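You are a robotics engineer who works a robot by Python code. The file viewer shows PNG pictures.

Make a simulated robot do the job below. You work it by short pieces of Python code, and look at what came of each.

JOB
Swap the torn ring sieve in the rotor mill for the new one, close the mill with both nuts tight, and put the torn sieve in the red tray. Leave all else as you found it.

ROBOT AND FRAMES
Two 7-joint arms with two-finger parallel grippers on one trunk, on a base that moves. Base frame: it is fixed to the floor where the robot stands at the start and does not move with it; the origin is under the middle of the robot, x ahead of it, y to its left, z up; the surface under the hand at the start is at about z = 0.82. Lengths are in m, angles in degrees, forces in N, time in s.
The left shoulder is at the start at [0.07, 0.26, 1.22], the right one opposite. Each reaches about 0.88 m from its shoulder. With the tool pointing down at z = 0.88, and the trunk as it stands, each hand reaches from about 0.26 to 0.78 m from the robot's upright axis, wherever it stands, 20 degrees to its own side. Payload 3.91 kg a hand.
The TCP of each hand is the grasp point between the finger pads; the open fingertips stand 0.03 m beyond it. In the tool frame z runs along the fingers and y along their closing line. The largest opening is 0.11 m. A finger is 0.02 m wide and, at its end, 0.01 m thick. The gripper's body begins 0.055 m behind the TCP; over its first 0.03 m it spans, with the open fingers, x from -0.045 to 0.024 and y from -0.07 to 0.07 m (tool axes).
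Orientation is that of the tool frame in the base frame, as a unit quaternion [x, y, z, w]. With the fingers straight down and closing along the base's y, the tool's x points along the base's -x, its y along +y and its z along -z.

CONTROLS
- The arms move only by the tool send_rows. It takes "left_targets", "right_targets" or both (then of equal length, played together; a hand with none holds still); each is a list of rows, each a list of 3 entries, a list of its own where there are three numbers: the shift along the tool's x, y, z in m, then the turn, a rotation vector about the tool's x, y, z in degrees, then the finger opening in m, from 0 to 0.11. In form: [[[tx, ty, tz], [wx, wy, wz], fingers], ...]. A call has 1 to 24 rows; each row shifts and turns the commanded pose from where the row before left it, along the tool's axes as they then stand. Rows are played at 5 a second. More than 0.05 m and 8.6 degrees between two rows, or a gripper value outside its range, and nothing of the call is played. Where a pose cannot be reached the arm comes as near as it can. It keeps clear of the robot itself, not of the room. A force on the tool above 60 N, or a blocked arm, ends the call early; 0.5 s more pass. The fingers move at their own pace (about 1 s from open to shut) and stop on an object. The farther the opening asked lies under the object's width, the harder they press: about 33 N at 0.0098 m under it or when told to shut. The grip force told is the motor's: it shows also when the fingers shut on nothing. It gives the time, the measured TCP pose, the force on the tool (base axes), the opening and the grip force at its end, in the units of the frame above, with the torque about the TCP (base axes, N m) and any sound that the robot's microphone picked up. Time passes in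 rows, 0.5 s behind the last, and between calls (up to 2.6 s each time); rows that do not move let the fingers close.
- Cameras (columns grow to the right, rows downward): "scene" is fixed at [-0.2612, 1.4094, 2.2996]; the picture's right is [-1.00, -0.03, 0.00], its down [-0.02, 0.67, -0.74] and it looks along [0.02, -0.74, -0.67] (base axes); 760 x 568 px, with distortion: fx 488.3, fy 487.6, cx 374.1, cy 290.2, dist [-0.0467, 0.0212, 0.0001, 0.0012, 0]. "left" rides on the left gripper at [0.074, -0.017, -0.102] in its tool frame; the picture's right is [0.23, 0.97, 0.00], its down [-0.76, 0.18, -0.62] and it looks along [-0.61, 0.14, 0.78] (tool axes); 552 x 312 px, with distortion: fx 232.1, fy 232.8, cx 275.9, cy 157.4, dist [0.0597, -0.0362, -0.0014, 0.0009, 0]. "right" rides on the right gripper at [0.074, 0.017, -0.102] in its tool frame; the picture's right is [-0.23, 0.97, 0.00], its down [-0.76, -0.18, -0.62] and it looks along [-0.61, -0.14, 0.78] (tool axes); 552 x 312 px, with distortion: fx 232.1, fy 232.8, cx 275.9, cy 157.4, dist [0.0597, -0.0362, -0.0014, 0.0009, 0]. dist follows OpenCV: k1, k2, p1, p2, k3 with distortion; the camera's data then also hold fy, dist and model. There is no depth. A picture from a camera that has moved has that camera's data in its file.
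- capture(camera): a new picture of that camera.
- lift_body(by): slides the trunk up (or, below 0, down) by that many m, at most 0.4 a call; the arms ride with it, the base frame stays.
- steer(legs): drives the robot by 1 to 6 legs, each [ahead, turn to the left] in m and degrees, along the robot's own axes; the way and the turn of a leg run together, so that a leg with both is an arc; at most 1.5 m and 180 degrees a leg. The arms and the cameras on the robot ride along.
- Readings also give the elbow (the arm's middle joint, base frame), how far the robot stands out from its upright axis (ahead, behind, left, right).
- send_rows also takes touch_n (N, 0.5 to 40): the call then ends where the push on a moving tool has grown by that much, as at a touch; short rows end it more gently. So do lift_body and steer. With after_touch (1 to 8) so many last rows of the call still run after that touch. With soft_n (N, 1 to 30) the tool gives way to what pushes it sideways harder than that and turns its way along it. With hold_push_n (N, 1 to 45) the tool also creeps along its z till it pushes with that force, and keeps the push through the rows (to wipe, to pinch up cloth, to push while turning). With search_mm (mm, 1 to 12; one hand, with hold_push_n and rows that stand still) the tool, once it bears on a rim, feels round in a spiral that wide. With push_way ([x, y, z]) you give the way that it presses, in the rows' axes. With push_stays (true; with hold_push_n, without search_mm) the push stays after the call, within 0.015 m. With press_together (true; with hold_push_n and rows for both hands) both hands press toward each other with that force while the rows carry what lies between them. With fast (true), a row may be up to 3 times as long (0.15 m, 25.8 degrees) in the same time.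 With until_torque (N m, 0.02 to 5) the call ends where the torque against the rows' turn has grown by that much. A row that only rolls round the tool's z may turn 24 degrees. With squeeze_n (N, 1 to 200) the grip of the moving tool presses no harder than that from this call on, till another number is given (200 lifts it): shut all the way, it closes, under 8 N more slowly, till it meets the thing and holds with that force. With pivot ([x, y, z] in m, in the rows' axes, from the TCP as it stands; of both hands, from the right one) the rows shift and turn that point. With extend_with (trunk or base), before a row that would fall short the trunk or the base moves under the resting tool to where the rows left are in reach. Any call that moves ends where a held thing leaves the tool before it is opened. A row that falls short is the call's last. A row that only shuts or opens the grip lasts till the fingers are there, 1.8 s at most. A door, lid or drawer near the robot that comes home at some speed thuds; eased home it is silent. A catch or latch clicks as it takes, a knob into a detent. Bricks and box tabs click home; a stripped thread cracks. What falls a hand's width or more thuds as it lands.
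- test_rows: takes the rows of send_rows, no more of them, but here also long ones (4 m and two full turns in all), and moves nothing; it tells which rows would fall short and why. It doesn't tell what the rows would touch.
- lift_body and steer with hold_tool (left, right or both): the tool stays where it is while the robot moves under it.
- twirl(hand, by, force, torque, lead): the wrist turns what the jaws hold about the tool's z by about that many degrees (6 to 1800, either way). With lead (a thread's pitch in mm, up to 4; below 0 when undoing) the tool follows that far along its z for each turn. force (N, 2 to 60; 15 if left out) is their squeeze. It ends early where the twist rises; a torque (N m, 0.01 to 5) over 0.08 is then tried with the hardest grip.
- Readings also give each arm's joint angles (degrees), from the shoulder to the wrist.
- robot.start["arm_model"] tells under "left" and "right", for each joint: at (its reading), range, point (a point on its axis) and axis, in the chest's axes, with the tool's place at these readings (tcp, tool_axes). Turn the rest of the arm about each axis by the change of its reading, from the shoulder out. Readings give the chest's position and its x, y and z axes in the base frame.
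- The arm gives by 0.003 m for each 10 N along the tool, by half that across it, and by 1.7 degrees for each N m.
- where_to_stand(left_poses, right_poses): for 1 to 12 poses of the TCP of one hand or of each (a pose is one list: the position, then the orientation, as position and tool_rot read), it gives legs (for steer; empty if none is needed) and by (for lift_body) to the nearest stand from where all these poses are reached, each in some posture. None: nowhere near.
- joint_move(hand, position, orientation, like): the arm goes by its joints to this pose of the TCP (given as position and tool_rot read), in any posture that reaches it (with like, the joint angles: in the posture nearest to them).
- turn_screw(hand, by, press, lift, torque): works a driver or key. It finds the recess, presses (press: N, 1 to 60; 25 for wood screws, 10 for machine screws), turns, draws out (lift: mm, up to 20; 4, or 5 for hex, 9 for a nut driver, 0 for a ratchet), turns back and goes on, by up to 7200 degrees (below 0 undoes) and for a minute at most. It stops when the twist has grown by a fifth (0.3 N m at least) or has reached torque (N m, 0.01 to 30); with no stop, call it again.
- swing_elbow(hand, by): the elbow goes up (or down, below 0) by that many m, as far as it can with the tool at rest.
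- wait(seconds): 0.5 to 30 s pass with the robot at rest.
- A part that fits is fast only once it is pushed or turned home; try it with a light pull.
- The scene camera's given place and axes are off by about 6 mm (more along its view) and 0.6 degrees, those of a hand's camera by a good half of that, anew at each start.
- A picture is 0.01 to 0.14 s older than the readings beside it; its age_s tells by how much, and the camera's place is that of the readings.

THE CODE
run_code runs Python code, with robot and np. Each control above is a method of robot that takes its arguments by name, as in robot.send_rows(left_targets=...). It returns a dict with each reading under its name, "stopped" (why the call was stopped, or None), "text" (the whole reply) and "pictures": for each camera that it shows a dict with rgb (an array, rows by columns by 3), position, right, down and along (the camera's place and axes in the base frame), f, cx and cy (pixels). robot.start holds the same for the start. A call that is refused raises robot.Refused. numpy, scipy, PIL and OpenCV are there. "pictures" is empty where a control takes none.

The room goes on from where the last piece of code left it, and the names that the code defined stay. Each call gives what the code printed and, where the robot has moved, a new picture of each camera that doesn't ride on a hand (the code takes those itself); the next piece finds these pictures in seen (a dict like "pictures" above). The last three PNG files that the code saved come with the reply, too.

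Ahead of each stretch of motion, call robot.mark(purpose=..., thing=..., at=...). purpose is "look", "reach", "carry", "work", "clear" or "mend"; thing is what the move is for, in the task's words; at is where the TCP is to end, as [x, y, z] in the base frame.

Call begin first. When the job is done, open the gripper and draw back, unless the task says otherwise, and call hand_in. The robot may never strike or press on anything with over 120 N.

Request:
begin()

```text
The code runs in /workdir/runs/start0.
t: 0.0
left_position: [0.5967, 0.1438, 1.1958]
left_tool_rot: [0.001, 1.0, 0.001, 0.0]
left_ft_force: [-0.4, 1.3, -0.2]
left_wrist_torque: [-0.04, 0.02, 0.0]
left_width: 0.1101
left_gripper_force: 0.1
left_joint angles: [127.5, 5.2, -121.3, 65.3, -83.6, 44.7, 142.0]
left_elbow: [0.3813, 0.2662, 1.4366]
right_position: [0.5597, -0.2782, 1.1372]
right_tool_rot: [0.0, 1.0, 0.0, -0.001]
right_ft_force: [0.1, -0.5, -0.1]
right_wrist_torque: [0.0, -0.02, 0.01]
right_width: 0.1101
right_gripper_force: 0.2
right_joint angles: [124.1, 29.3, -115.4, 88.7, -83.7, 29.4, 144.4]
right_elbow: [0.3629, -0.4234, 1.4037]
trunk travel left (down, up): [-0.73, 0.21]
robot x, y, heading: [-0.0015, 0.0009, 0.0]
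stands out: [0.651, 0.284, 0.35, 0.502]
chest position: [-0.0003, -0.0007, 1.2211]
chest axes: [[1.0, 0.0, -0.0002], [0.0, 1.0, 0.0001], [0.0002, -0.0001, 1.0]]
at 0 s; pictures: scene
```

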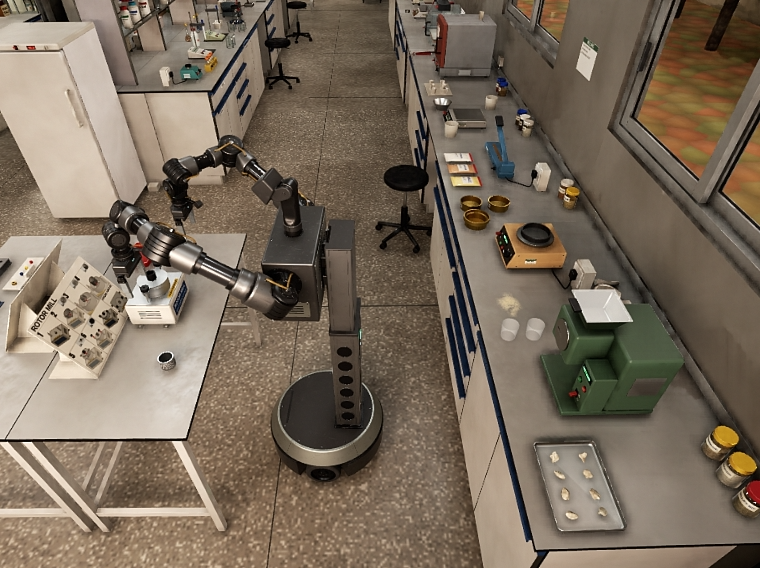

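```python
from PIL import Image
import cv2, json
print(robot.start.keys())
def save(p,name,scale=2,crop=None):
    im=p['rgb']
    if crop: im=im[crop[1]:crop[3],crop[0]:crop[2]]
    im=cv2.resize(np.ascontiguousarray(im),None,fx=scale,fy=scale,interpolation=cv2.INTER_CUBIC)
    Image.fromarray(im).save(name)
L0=robot.capture(camera='left')['pictures']['left']
R0=robot.capture(camera='right')['pictures']['right']
S0=robot.capture(camera='scene')['pictures']['scene']
save(L0,'l.png',2.5);save(R0,'r.png',2.5);save(S0,'s.png',5,(0,200,260,420))
print({k:v for k,v in L0.items() if k!='rgb'})
print(robot.start['arm_model'])
```

```text
dict_keys(['stopped', 'text', 't', 'left_position', 'left_tool_rot', 'left_ft_force', 'left_wrist_torque', 'left_width', 'left_gripper_force', 'left_joint angles', 'left_elbow', 'right_position', 'right_tool_rot', 'right_ft_force', 'right_wrist_torque', 'right_width', 'right_gripper_force', 'right_joint angles', 'right_elbow', 'trunk travel left (down, up)', 'robot x, y, heading', 'stands out', 'chest position', 'chest axes', 'pictures', 'arm_model'])
{'position': array([0.5229, 0.1277, 1.2986]), 'right': array([-2.272e-01,  9.738e-01,  9.000e-04]), 'down': array([0.7621, 0.1772, 0.6226]), 'along': array([ 0.6063,  0.1422, -0.7824]), 'f': 232.1, 'cx': 275.9, 'cy': 157.4, 'fy': 232.8, 'dist': array([ 0.0597, -0.0362, -0.0014,  0.0009,  0.    ]), 'model': 'radial', 'age_s': 0.041}
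{'left': {'at': [127.47, 5.21, -121.33, 65.32, -83.65, 44.7, 141.98], 'range': [[-66.0, 170.0], [-23.0, 147.0], [-147.0, 147.0], [2.0, 144.0], [-84.0, 84.0], [-115.0, 115.0], [-172.0, 172.0]], 'point': [[0.0698, 0.1879, 0.0001], [0.0698, 0.2603, 0.0001], [0.1595, 0.2706, 0.0689], [0.3805, 0.2682, 0.218], [0.5542, 0.1113, 0.2215], [0.5971, 0.1448, 0.1664], [0.5971, 0.1448, 0.1114]], 'axis': [[0.0, -1.0, 0.0001], [-0.6085, 0.0001, 0.7935], [-0.7903, -0.0908, -0.606], [0.4823, 0.5178, -0.7066], [-0.5602, -0.4378, -0.7032], [-0.616, 0.7878, 0.0002], [0.0003, -0.0001, 1.0]], 'slides': [False, False, False, False, False, False, False], 'tcp': [0.5971, 0.1449, -0.0236], 'tool_axes': [[-1.0, 0.0, 0.0003], [0.0, 1.0, 0.0001], [-0.0003, 0.0001, -1.0]]}, 'right': {'at': [124.1, 29.34, -115.42, 88.74, -83.65, 29.42, 144.41], 'range': [[-66.0, 170.0], [-23.0, 147.0], [-147.0, 147.0], [2.0, 144.0], [-84.0, 84.0], [-115.0, 115.0], [-172.0, 172.0]], 'point': [[0.0698, -0.1877, 0.0001], [0.0698, -0.26, 0.0001], [0.1517, -0.3157, 0.0556], [0.3617, -0.421, 0.1818], [0.5282, -0.2565, 0.1746], [0.5591, -0.2787, 0.1071], [0.5591, -0.2787, 0.0521]], 'axis': [[0.0, -1.0, 0.0001], [0.5608, -0.0001, -0.8279], [0.7218, -0.4899, 0.4889], [-0.3324, 0.3742, 0.8657], [0.7082, -0.5071, 0.4912], [0.5822, 0.813, -0.0001], [-0.0001, -0.0001, -1.0]], 'slides': [False, False, False, False, False, False, False], 'tcp': [0.5591, -0.2787, -0.0829], 'tool_axes': [[-1.0, 0.0003, 0.0001], [0.0003, 1.0, -0.0001], [-0.0001, -0.0001, -1.0]]}}
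at 0 s; pictures: l.png, r.png, s.png
```

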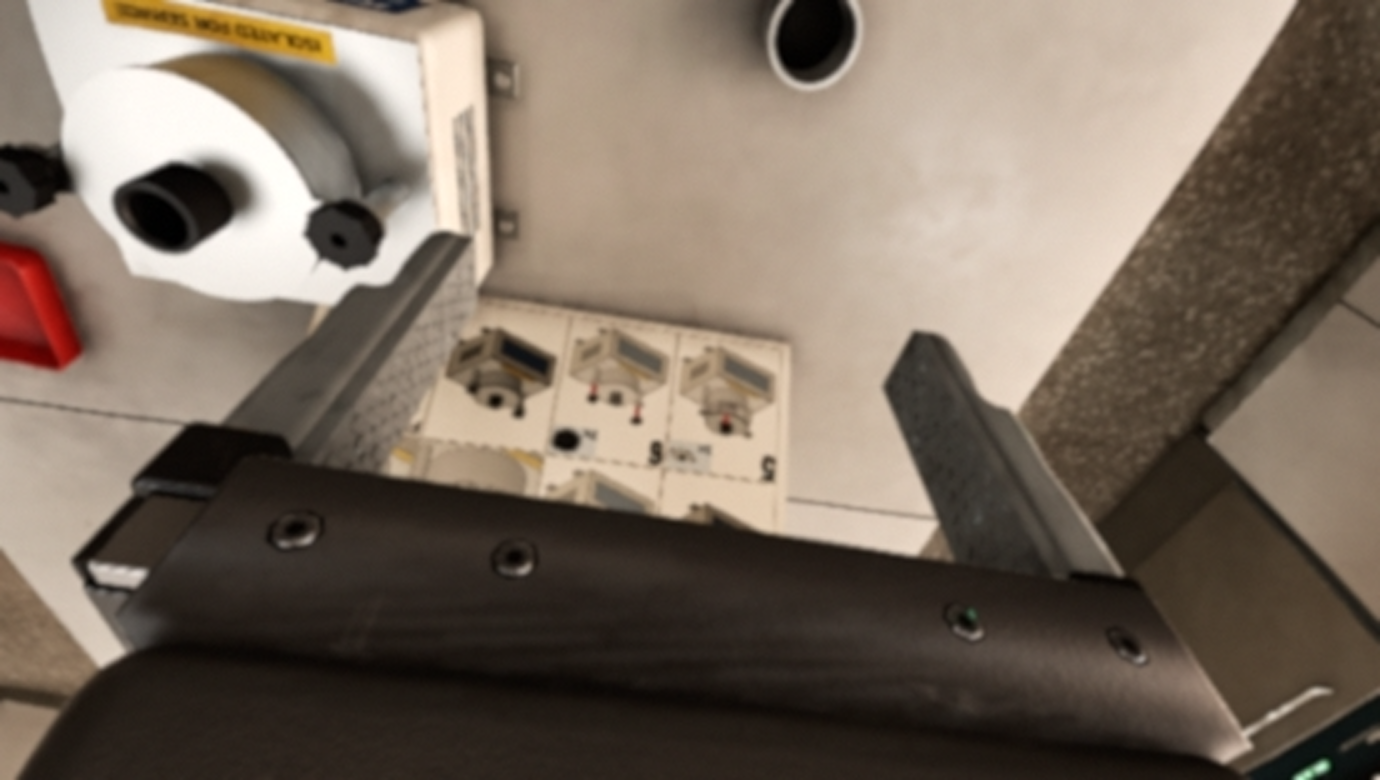

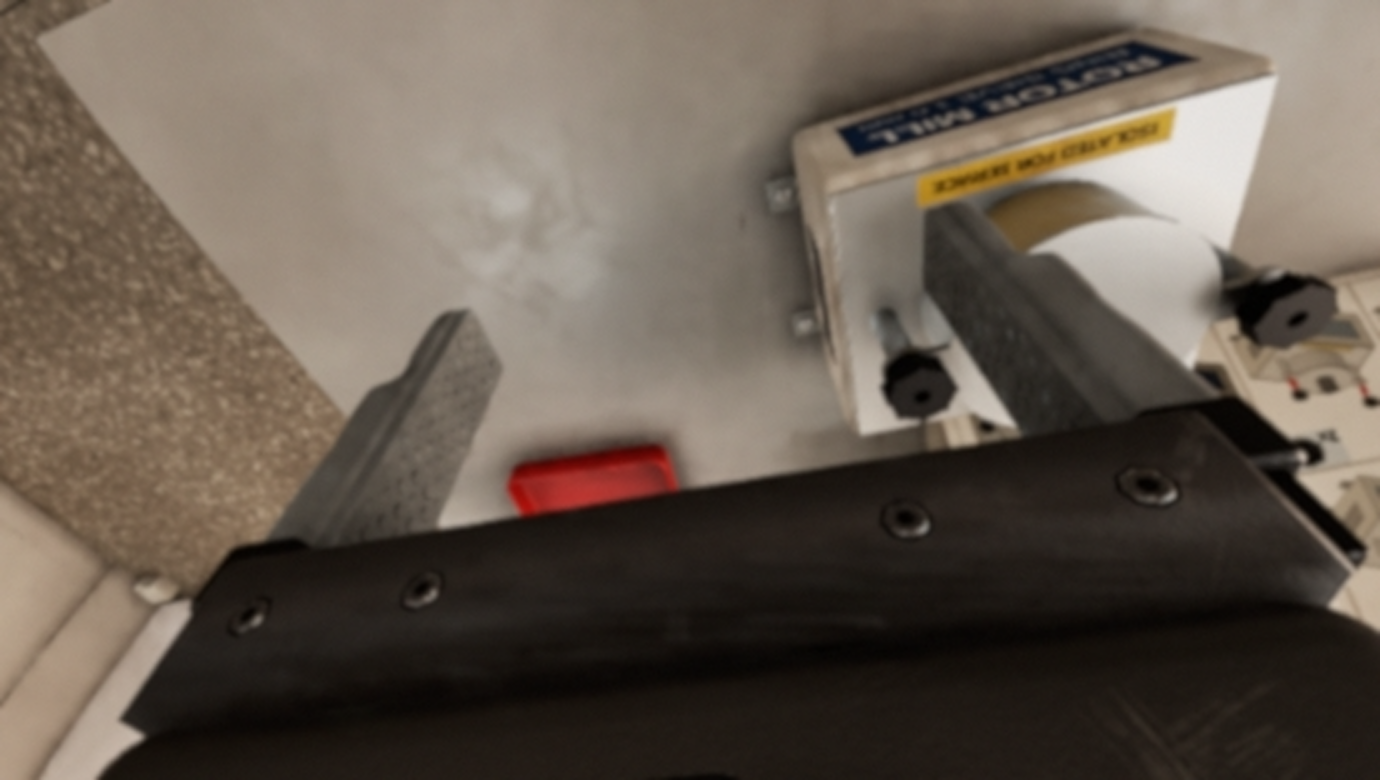

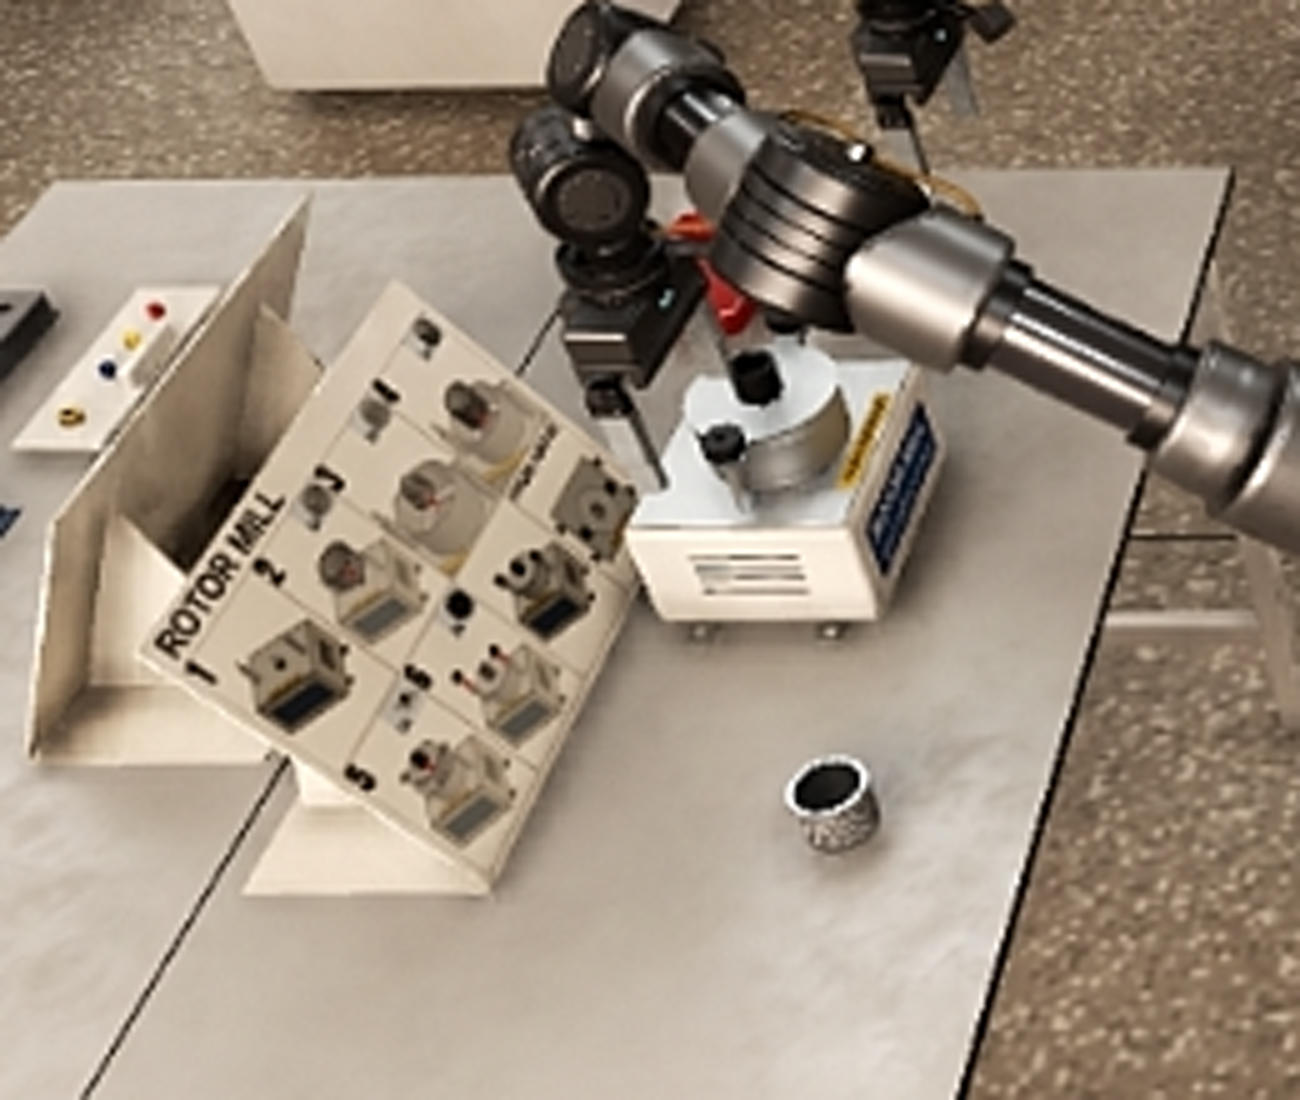

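```python
from scipy.spatial.transform import Rotation as Rot
def K(p): return np.array([[p['f'],0,p['cx']],[0,p.get('fy',p['f']),p['cy']],[0,0,1.]])
def RM(p): return np.array([p['right'],p['down'],p['along']]).T
def ray(p,u,v):
    x=cv2.undistortPoints(np.array([[[u,v]]],float),K(p),np.array(p['dist'],float))[0,0]
    d=RM(p)@np.array([x[0],x[1],1.]); return np.array(p['position']),d/np.linalg.norm(d)
def onz(p,u,v,z):
    o,d=ray(p,u,v); return o+d*(z-o[2])/d[2]
def proj(p,X):
    X=np.atleast_2d(np.array(X,float)); Y=(X-p['position'])@np.linalg.inv(RM(p)).T
    return cv2.projectPoints(Y,np.zeros(3),np.zeros(3),K(p),np.array(p['dist'],float))[0][:,0,:]
def tri(*obs):
    A=np.zeros((3,3));b=np.zeros(3);rs=[]
    for p,u,v in obs:
        o,d=ray(p,u,v);M=np.eye(3)-np.outer(d,d);A+=M;b+=M@o;rs.append((o,M))
    X=np.linalg.solve(A,b)
    return X.round(4),[round(float(np.linalg.norm(M@(X-o))),4) for o,M in rs]
def U(u,v,s=2.5,c=(0,0)): return ((u+.5)/s-.5+c[0],(v+.5)/s-.5+c[1])
print('left nut',tri((L0,*U(339,240)),(R0,*U(1297,319)),(S0,*U(720,438,5,(0,200)))))
print('right nut',tri((L0,*U(2,187)),(R0,*U(922,397))))
print('funnel',tri((L0,*U(158,216)),(S0,*U(757,362,5,(0,200)))))
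print('new sieve top',tri((L0,*U(814,33)),(S0,*U(829,785,5,(0,200)))))
print('mill top corner FL',tri((L0,*U(418,42)),(R0,*U(1276,76)),(S0,*U(847,525,5,(0,200)))))
print('tray',onz(R0,*U(512,467),.845),onz(R0,*U(668,447),.845),onz(L0,*U(62,368),.845),onz(L0,*U(30,250),.845))
print('card bottom',onz(S0,*U(490,890,5,(0,200)),.82),tri((L0,*U(790,343)),(S0,*U(490,880,5,(0,200)))))
print('table',onz(S0,246,234,.82),onz(S0,187,440,.82))
save(S0,'s.png',10,(25,250,135,385))
im=L0['rgb'][110:215,150:325][::-1,::-1]
save({'rgb':im},'l.png',7)
```

```text
left nut (array([ 0.6978, -0.0202,  1.0042]), [0.006, 0.0067, 0.0117])
right nut (array([ 0.7008, -0.1878,  1.0019]), [0.0014, 0.0014])
funnel (array([ 0.6901, -0.0877,  1.0313]), [0.0061, 0.0061])
new sieve top (array([0.5663, 0.2197, 0.8686]), [0.0087, 0.0087])
mill top corner FL (array([ 0.6106, -0.003 ,  0.9282]), [0.004, 0.0059, 0.0097])
tray [ 0.83824816 -0.51999354  0.845     ] [ 0.84720895 -0.36793648  0.845     ] [ 0.97956485 -0.37693653  0.845     ] [ 0.85140039 -0.35517176  0.845     ]
card bottom [0.83061    0.29490565 0.82      ] (array([0.8157, 0.2953, 0.8289]), [0.0102, 0.0102])
table [ 0.46781366 -0.65732737  0.82      ] [0.40153472 0.54598263 0.82      ]
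at 0 s; pictures: s.png, l.png
```

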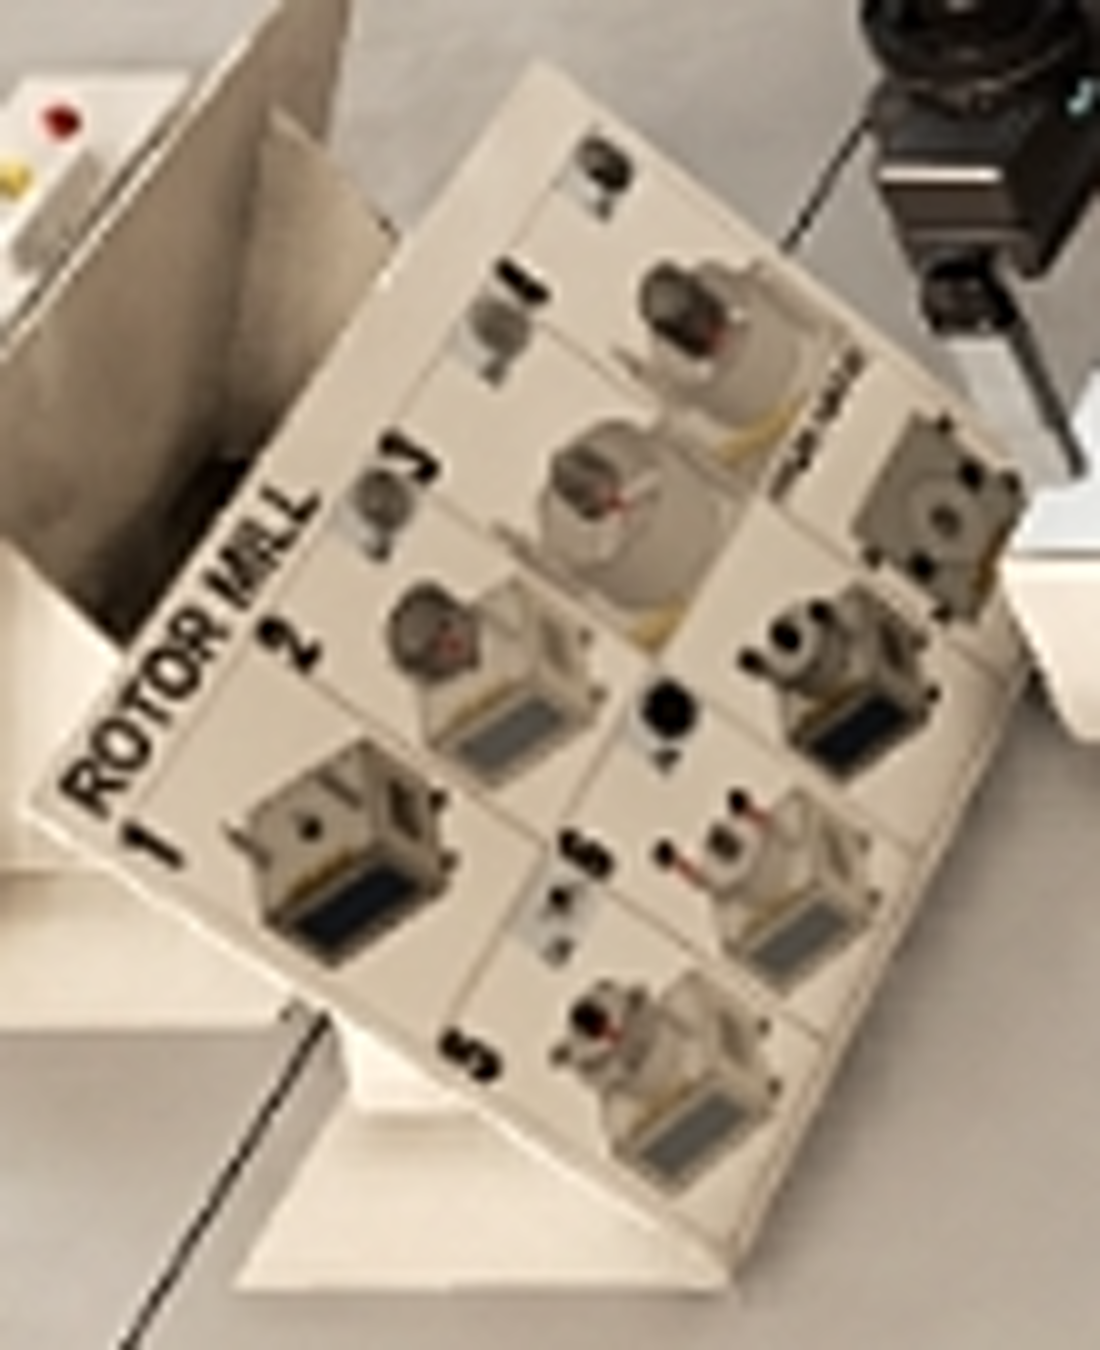

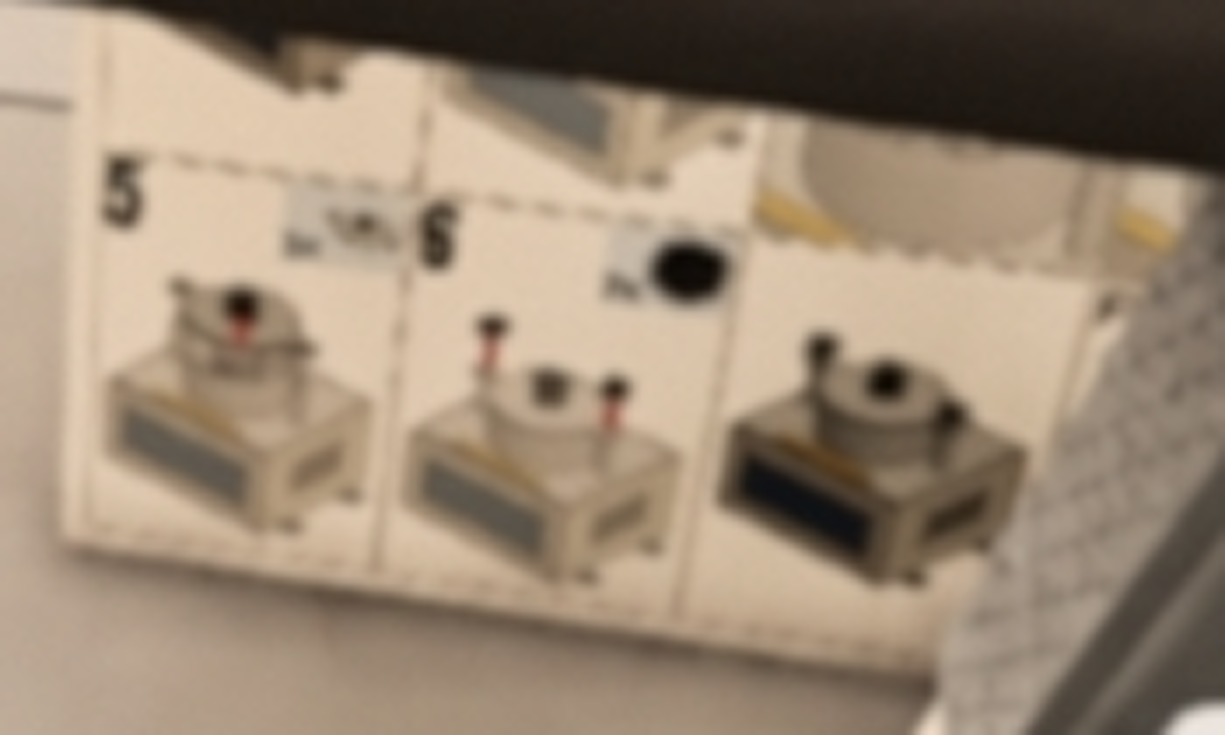

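```python
D=[0,1,0,0]
r=robot.where_to_stand(left_poses=[[0.70,-0.02,1.02]+D,[0.70,-0.104,1.10]+D,[0.70,-0.104,0.98]+D,[0.566,0.22,0.87]+D],right_poses=[[0.70,-0.188,1.02]+D,[0.70,-0.104,0.98]+D,[0.90,-0.44,0.88]+D])
print(r['text'])
print('card top', tri((S0,*U(140,655,5,(0,200))),(dict(L0,position=np.array([0,0,0.])),0,0)) if 0 else '')
o,d=ray(S0,*U(140,655,5,(0,200))); print(o+d*(0.30-o[1])/d[1])
print('legs',onz(S0,222,530,0),onz(S0,260,346,0))
save(S0,'s.png',4,(120,180,420,540))
```

```text
legs: [[0.0, -33.7], [0.2704, 0.0], [0.0, 48.7]]
by: 0.0
card top 
[0.97828251 0.3        1.08207805]
legs [0.46440521 0.52210391 0.        ] [ 0.51216264 -0.60420413  0.        ]
at 0 s; pictures: scene, s.png
```

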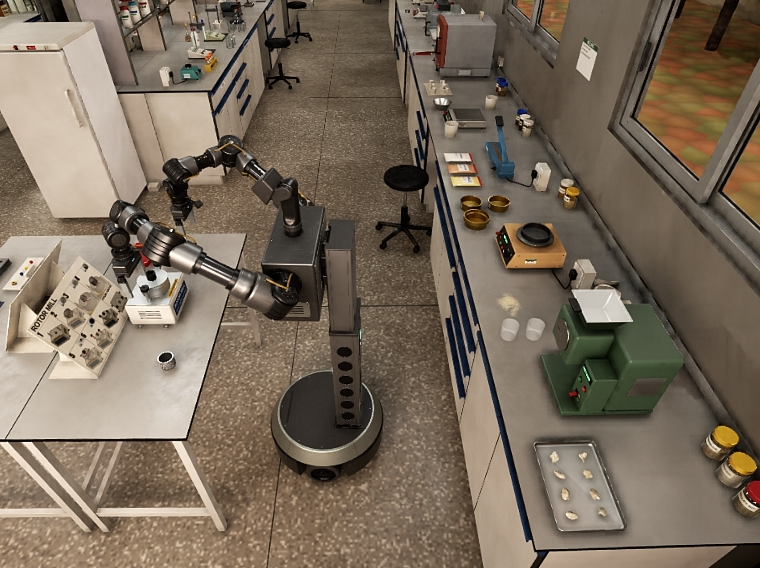

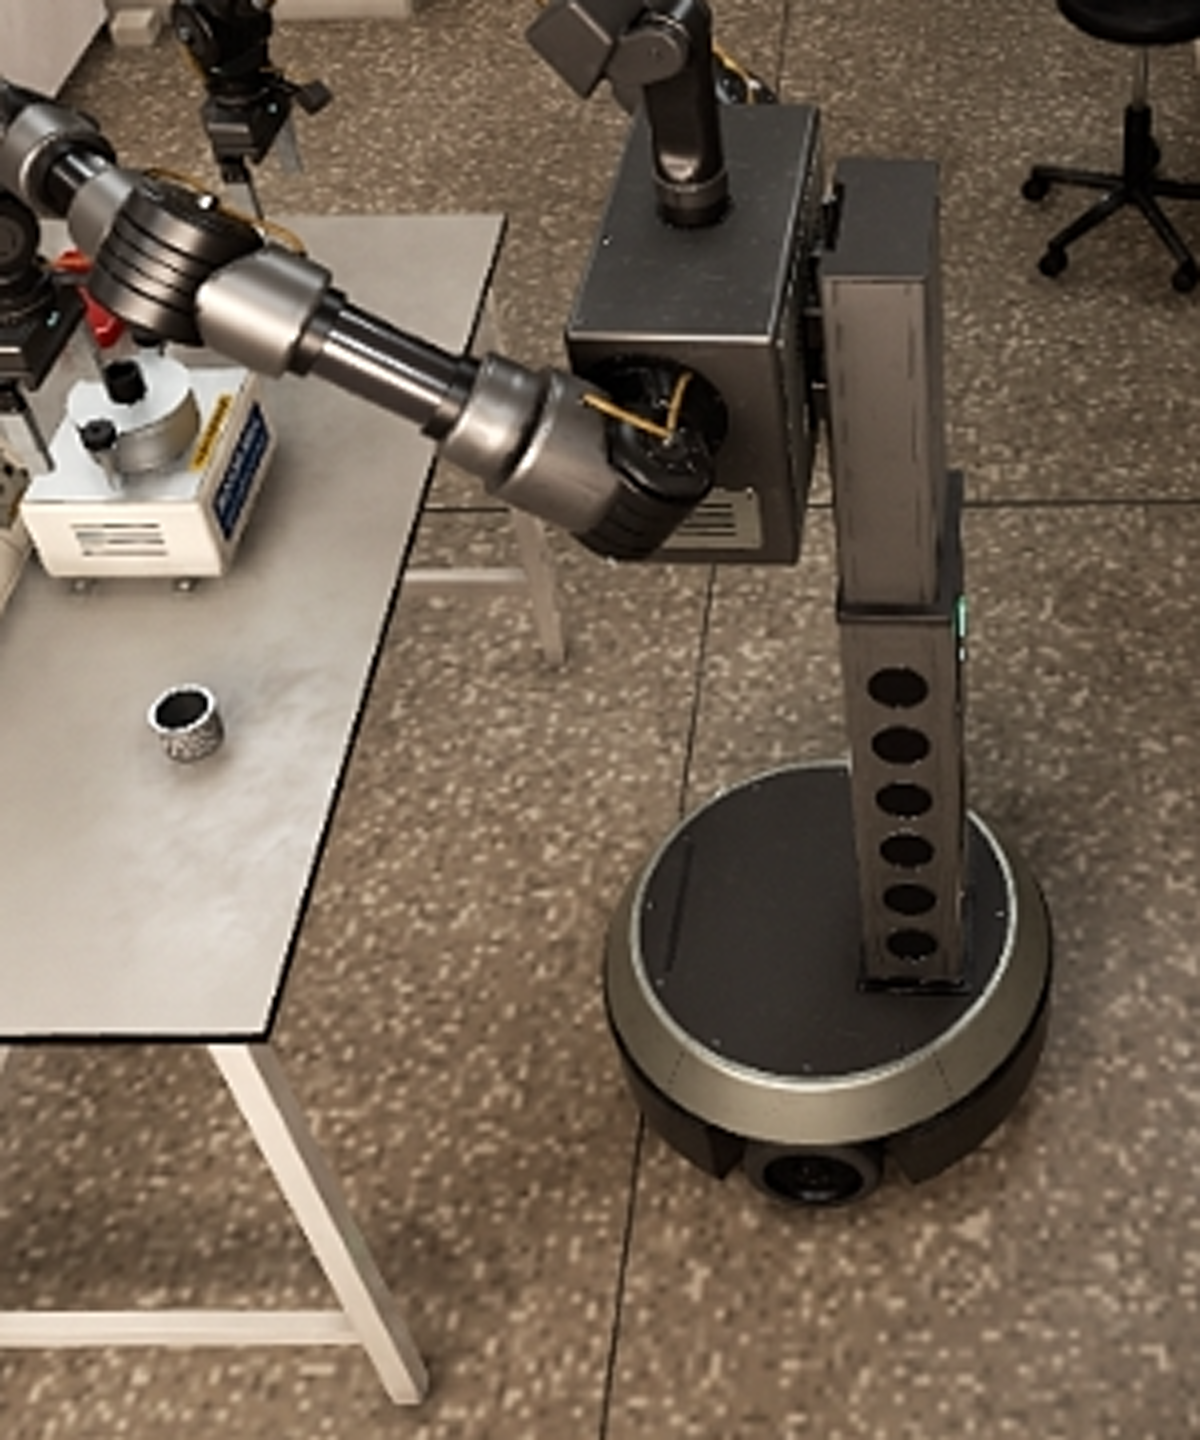

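```python
from scipy.optimize import least_squares
AM=robot.start['arm_model']
def fk(h,q):
    m=AM[h];R=np.eye(3);t=np.zeros(3);pts=[]
    for i in range(7):
        a=np.array(m['axis'][i]);a=a/np.linalg.norm(a);p=np.array(m['point'][i])
        pts.append(R@p+t)
        Ri=Rot.from_rotvec(a*np.radians(q[i]-m['at'][i])).as_matrix()
        t=R@(p-Ri@p)+t;R=R@Ri
    return R@np.array(m['tcp'])+t,R@np.array(m['tool_axes']).T,pts
def Rdown(yaw=0): return (Rot.from_euler('z',yaw,degrees=True)*Rot.from_quat([0,1,0,0])).as_matrix()
def ik(h,p,R,q0=None):
    m=AM[h];lo,hi=np.array(m['range']).T
    q0=np.array(m['at'] if q0 is None else q0,float)
    def f(q):
        P,RR,_=fk(h,q)
        return np.r_[(P-p)*1000,Rot.from_matrix(RR@R.T).as_rotvec()*200,(q-q0)*0.003]
    s=least_squares(f,np.clip(q0,lo+.6,hi-.6),bounds=(lo+.5,hi-.5),max_nfev=60)
    return s.x.round(0),round(float(np.linalg.norm(s.fun[:6])),1)
for d in (0.18,0.23):
  c=np.array([d,0,1.221])
  for h,p in [('left',[.70,-.02,1.02]),('left',[.70,-.104,1.10]),('left',[.70,-.104,.98]),('left',[.566,.22,.87]),('left',[.66,.10,.86]),('right',[.70,-.188,1.02]),('right',[.70,-.104,1.1]),('right',[.70,-.104,.98]),('right',[.90,-.44,.88]),('right',[.62,-.42,.87]),('right',[.72,-.3,.86])]:
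    print(d,h,p,*ik(h,np.array(p)-c,Rdown(0)))
```

```text
0.18 left [0.7, -0.02, 1.02] [103.  -5. -99.  78. -83.  15. 171.] 3.3
0.18 left [0.7, -0.104, 1.1] [ 117.  -20. -109.   59.  -79.   37.  169.] 0.0
0.18 left [0.7, -0.104, 0.98] [ 102.  -19. -108.   61.  -76.   21.  171.] 0.0
0.18 left [0.566, 0.22, 0.87] [ 77.  39. -93. 125. -83. -12. 171.] 22.0
0.18 left [0.66, 0.1, 0.86] [ 80.  15. -95.  97. -83. -10. 171.] 2.5
0.18 right [0.7, -0.188, 1.02] [ 111.   25. -111.  104.  -74.   16.  168.] 0.0
0.18 right [0.7, -0.104, 1.1] [ 117.   13. -105.   96.  -79.   26.  171.] 0.0
0.18 right [0.7, -0.104, 0.98] [  99.   14. -100.   96.  -81.    8.  171.] 0.0
0.18 right [0.9, -0.44, 0.88] [  87.   16. -146.   19.  -51.   49.  116.] 21.7
0.18 right [0.62, -0.42, 0.87] [ 101.   57. -127.  111.  -62.   -3.  140.] 0.0
0.18 right [0.72, -0.3, 0.86] [  94.   35. -119.   93.  -63.    2.  147.] 0.0
0.23 left [0.7, -0.02, 1.02] [104.  -4. -98.  83. -83.  19. 171.] 31.0
0.23 left [0.7, -0.104, 1.1] [ 117.  -19. -102.   66.  -83.   33.  171.] 16.1
0.23 left [0.7, -0.104, 0.98] [ 98. -18. -99.  67. -83.  15. 171.] 18.5
0.23 left [0.566, 0.22, 0.87] [ 107.   29. -146.  136.  -35.  -18.  171.] 38.3
0.23 left [0.66, 0.1, 0.86] [ 77.  18. -93. 105. -83. -10. 171.] 26.4
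0.23 right [0.7, -0.188, 1.02] [104.  29. -98. 113. -83.  13. 171.] 11.6
0.23 right [0.7, -0.104, 1.1] [115.  15. -99. 102. -83.  27. 171.] 24.0
0.23 right [0.7, -0.104, 0.98] [ 97.  17. -96. 103. -83.   9. 171.] 25.1
0.23 right [0.9, -0.44, 0.88] [  91.   22. -138.   33.  -59.   39.  112.] 0.0
0.23 right [0.62, -0.42, 0.87] [ 102.   63. -128.  120.  -64.   -8.  144.] 0.0
0.23 right [0.72, -0.3, 0.86] [  95.   39. -120.  105.  -63.   -3.  154.] 0.0
at 0 s; pictures: none, as the robot has not moved
```

```python
robot.mark(purpose='reach',thing='rotor mill',at=[0.817,0.144,1.196])
r=robot.steer(legs=[[0.22,0]])
print(r['text'])
ST=r
def cap(h):
    global ST
    r=robot.capture(camera=h); p=r['pictures'][h]
    if h!='scene':
        src=r if h+'_position' in r else ST
        p['tp']=np.array(src[h+'_position']);p['tq']=np.array(src[h+'_tool_rot']);p['w']=src[h+'_width'];p['hand']=h
    return p
for p,h in((L0,'left'),(R0,'right')):
    p['tp']=np.array(robot.start[h+'_position']);p['tq']=np.array(robot.start[h+'_tool_rot']);p['hand']=h;p['w']=.11
L1=cap('left');R1=cap('right')
save(L1,'l.png',2.5);save(R1,'r.png',2.5)
```

```text
t: 1.9
left_position: [0.8098, 0.1453, 1.198]
left_tool_rot: [0.0, 1.0, 0.001, 0.001]
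left_ft_force: [-0.5, -0.3, 0.3]
left_wrist_torque: [0.0, -0.01, 0.0]
left_width: 0.1101
left_gripper_force: 0.1
left_joint angles: [127.5, 5.2, -121.3, 65.3, -83.7, 44.7, 142.0]
left_elbow: [0.5952, 0.2695, 1.439]
right_position: [0.773, -0.2766, 1.1389]
right_tool_rot: [-0.001, 1.0, 0.0, 0.0]
right_ft_force: [0.5, 0.2, 0.4]
right_wrist_torque: [0.01, -0.04, 0.02]
right_width: 0.1101
right_gripper_force: 0.1
right_joint angles: [124.1, 29.3, -115.4, 88.8, -83.7, 29.4, 144.4]
right_elbow: [0.5774, -0.4226, 1.4015]
trunk travel left (down, up): [-0.73, 0.21]
robot x, y, heading: [0.2144, 0.0006, 0.3]
stands out: [0.648, 0.284, 0.35, 0.502]
chest position: [0.2129, -0.0004, 1.2205]
chest axes: [[1.0, 0.0012, 0.0027], [-0.0012, 1.0, 0.0], [-0.0027, 0.0, 1.0]]
at 2 s; pictures: scene, l.png, r.png
```

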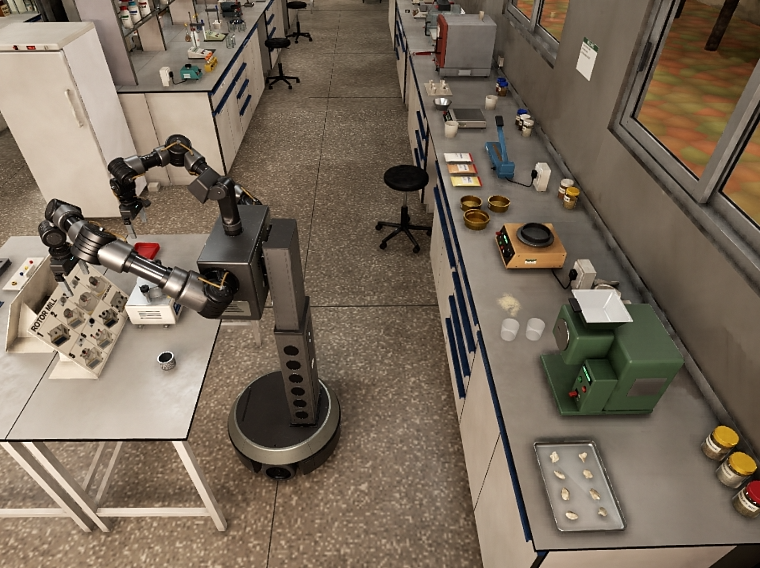

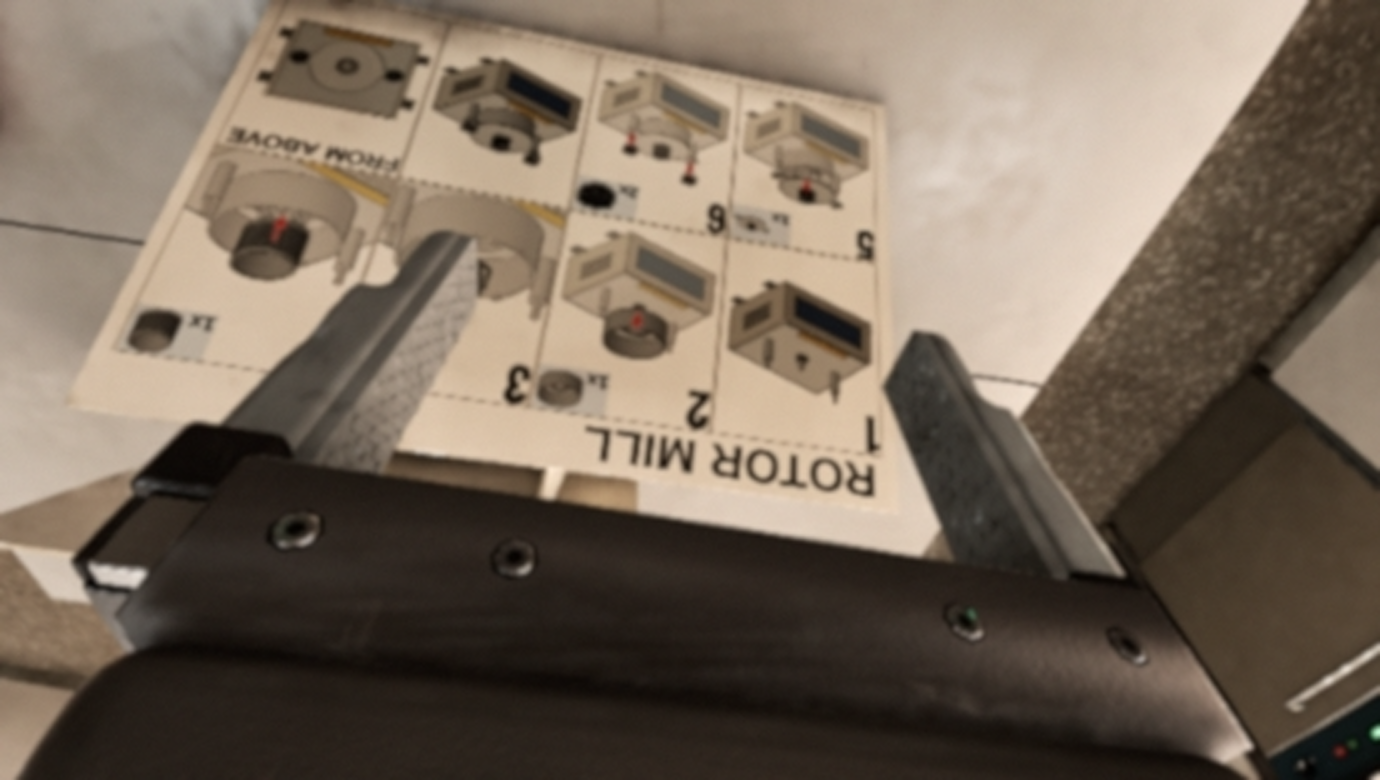

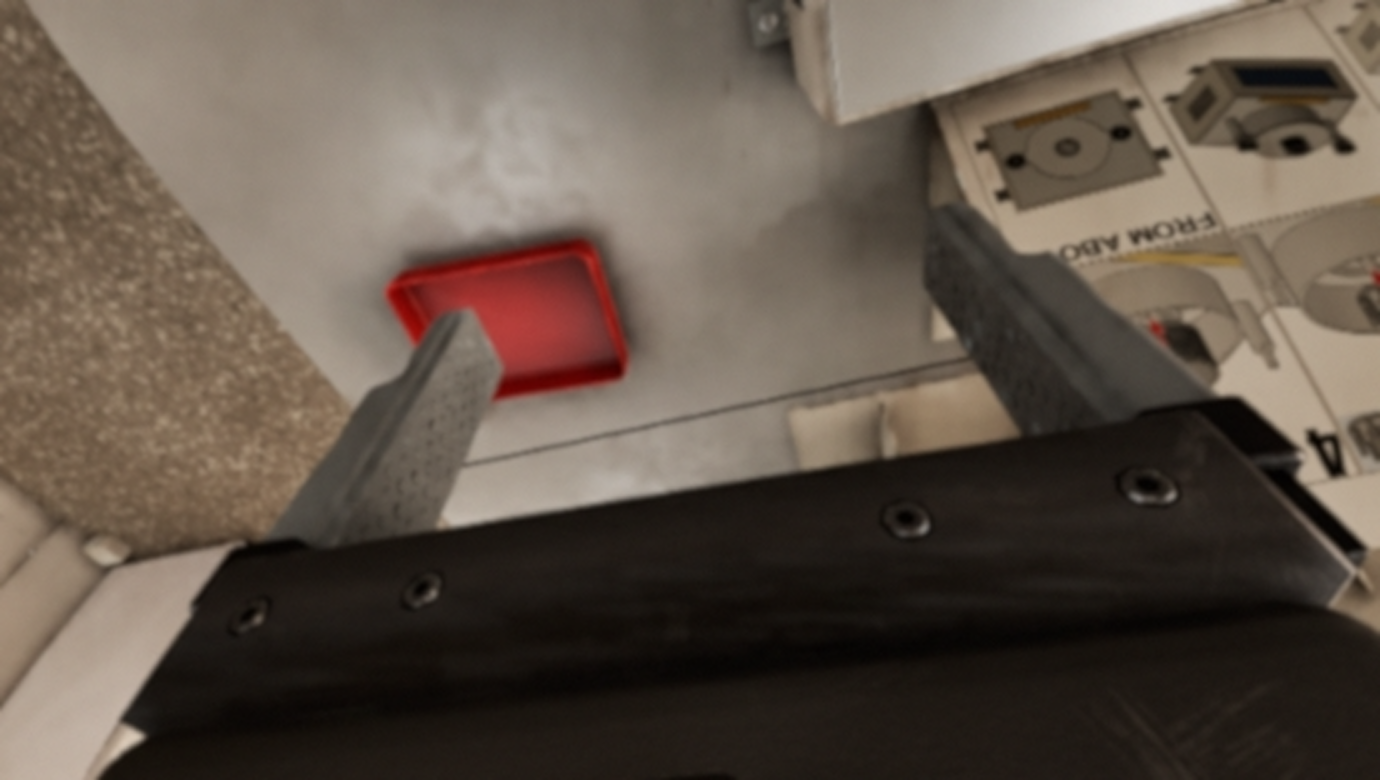

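```python
save({'rgb':L1['rgb'][50:155,35:170][::-1,::-1]},'a.png',9)
save(seen['scene'],'b.png',24,(150,345,185,378))
save({'rgb':L0['rgb'][0:135,0:200][::-1,::-1]},'c.png',7)
print(robot.capture(camera='left').keys())
print('tray',tri((R0,*U(668,447)),(R1,*U(590,240))),tri((R0,*U(510,470)),(R1,*U(392,278))))
for uv in [(590,240),(392,278),(628,378)]: print(onz(R1,*U(*uv),.845))
```

```text
dict_keys(['stopped', 'text', 'taken', 'pictures'])
tray (array([ 0.8574, -0.3721,  0.8343]), [0.0013, 0.0013]) (array([ 0.8553, -0.5338,  0.83  ]), [0.0002, 0.0002])
[ 0.85331194 -0.37046386  0.845     ]
[ 0.84957174 -0.52411188  0.845     ]
[ 0.97821485 -0.380073    0.845     ]
at 2 s; pictures: a.png, b.png, c.png
```

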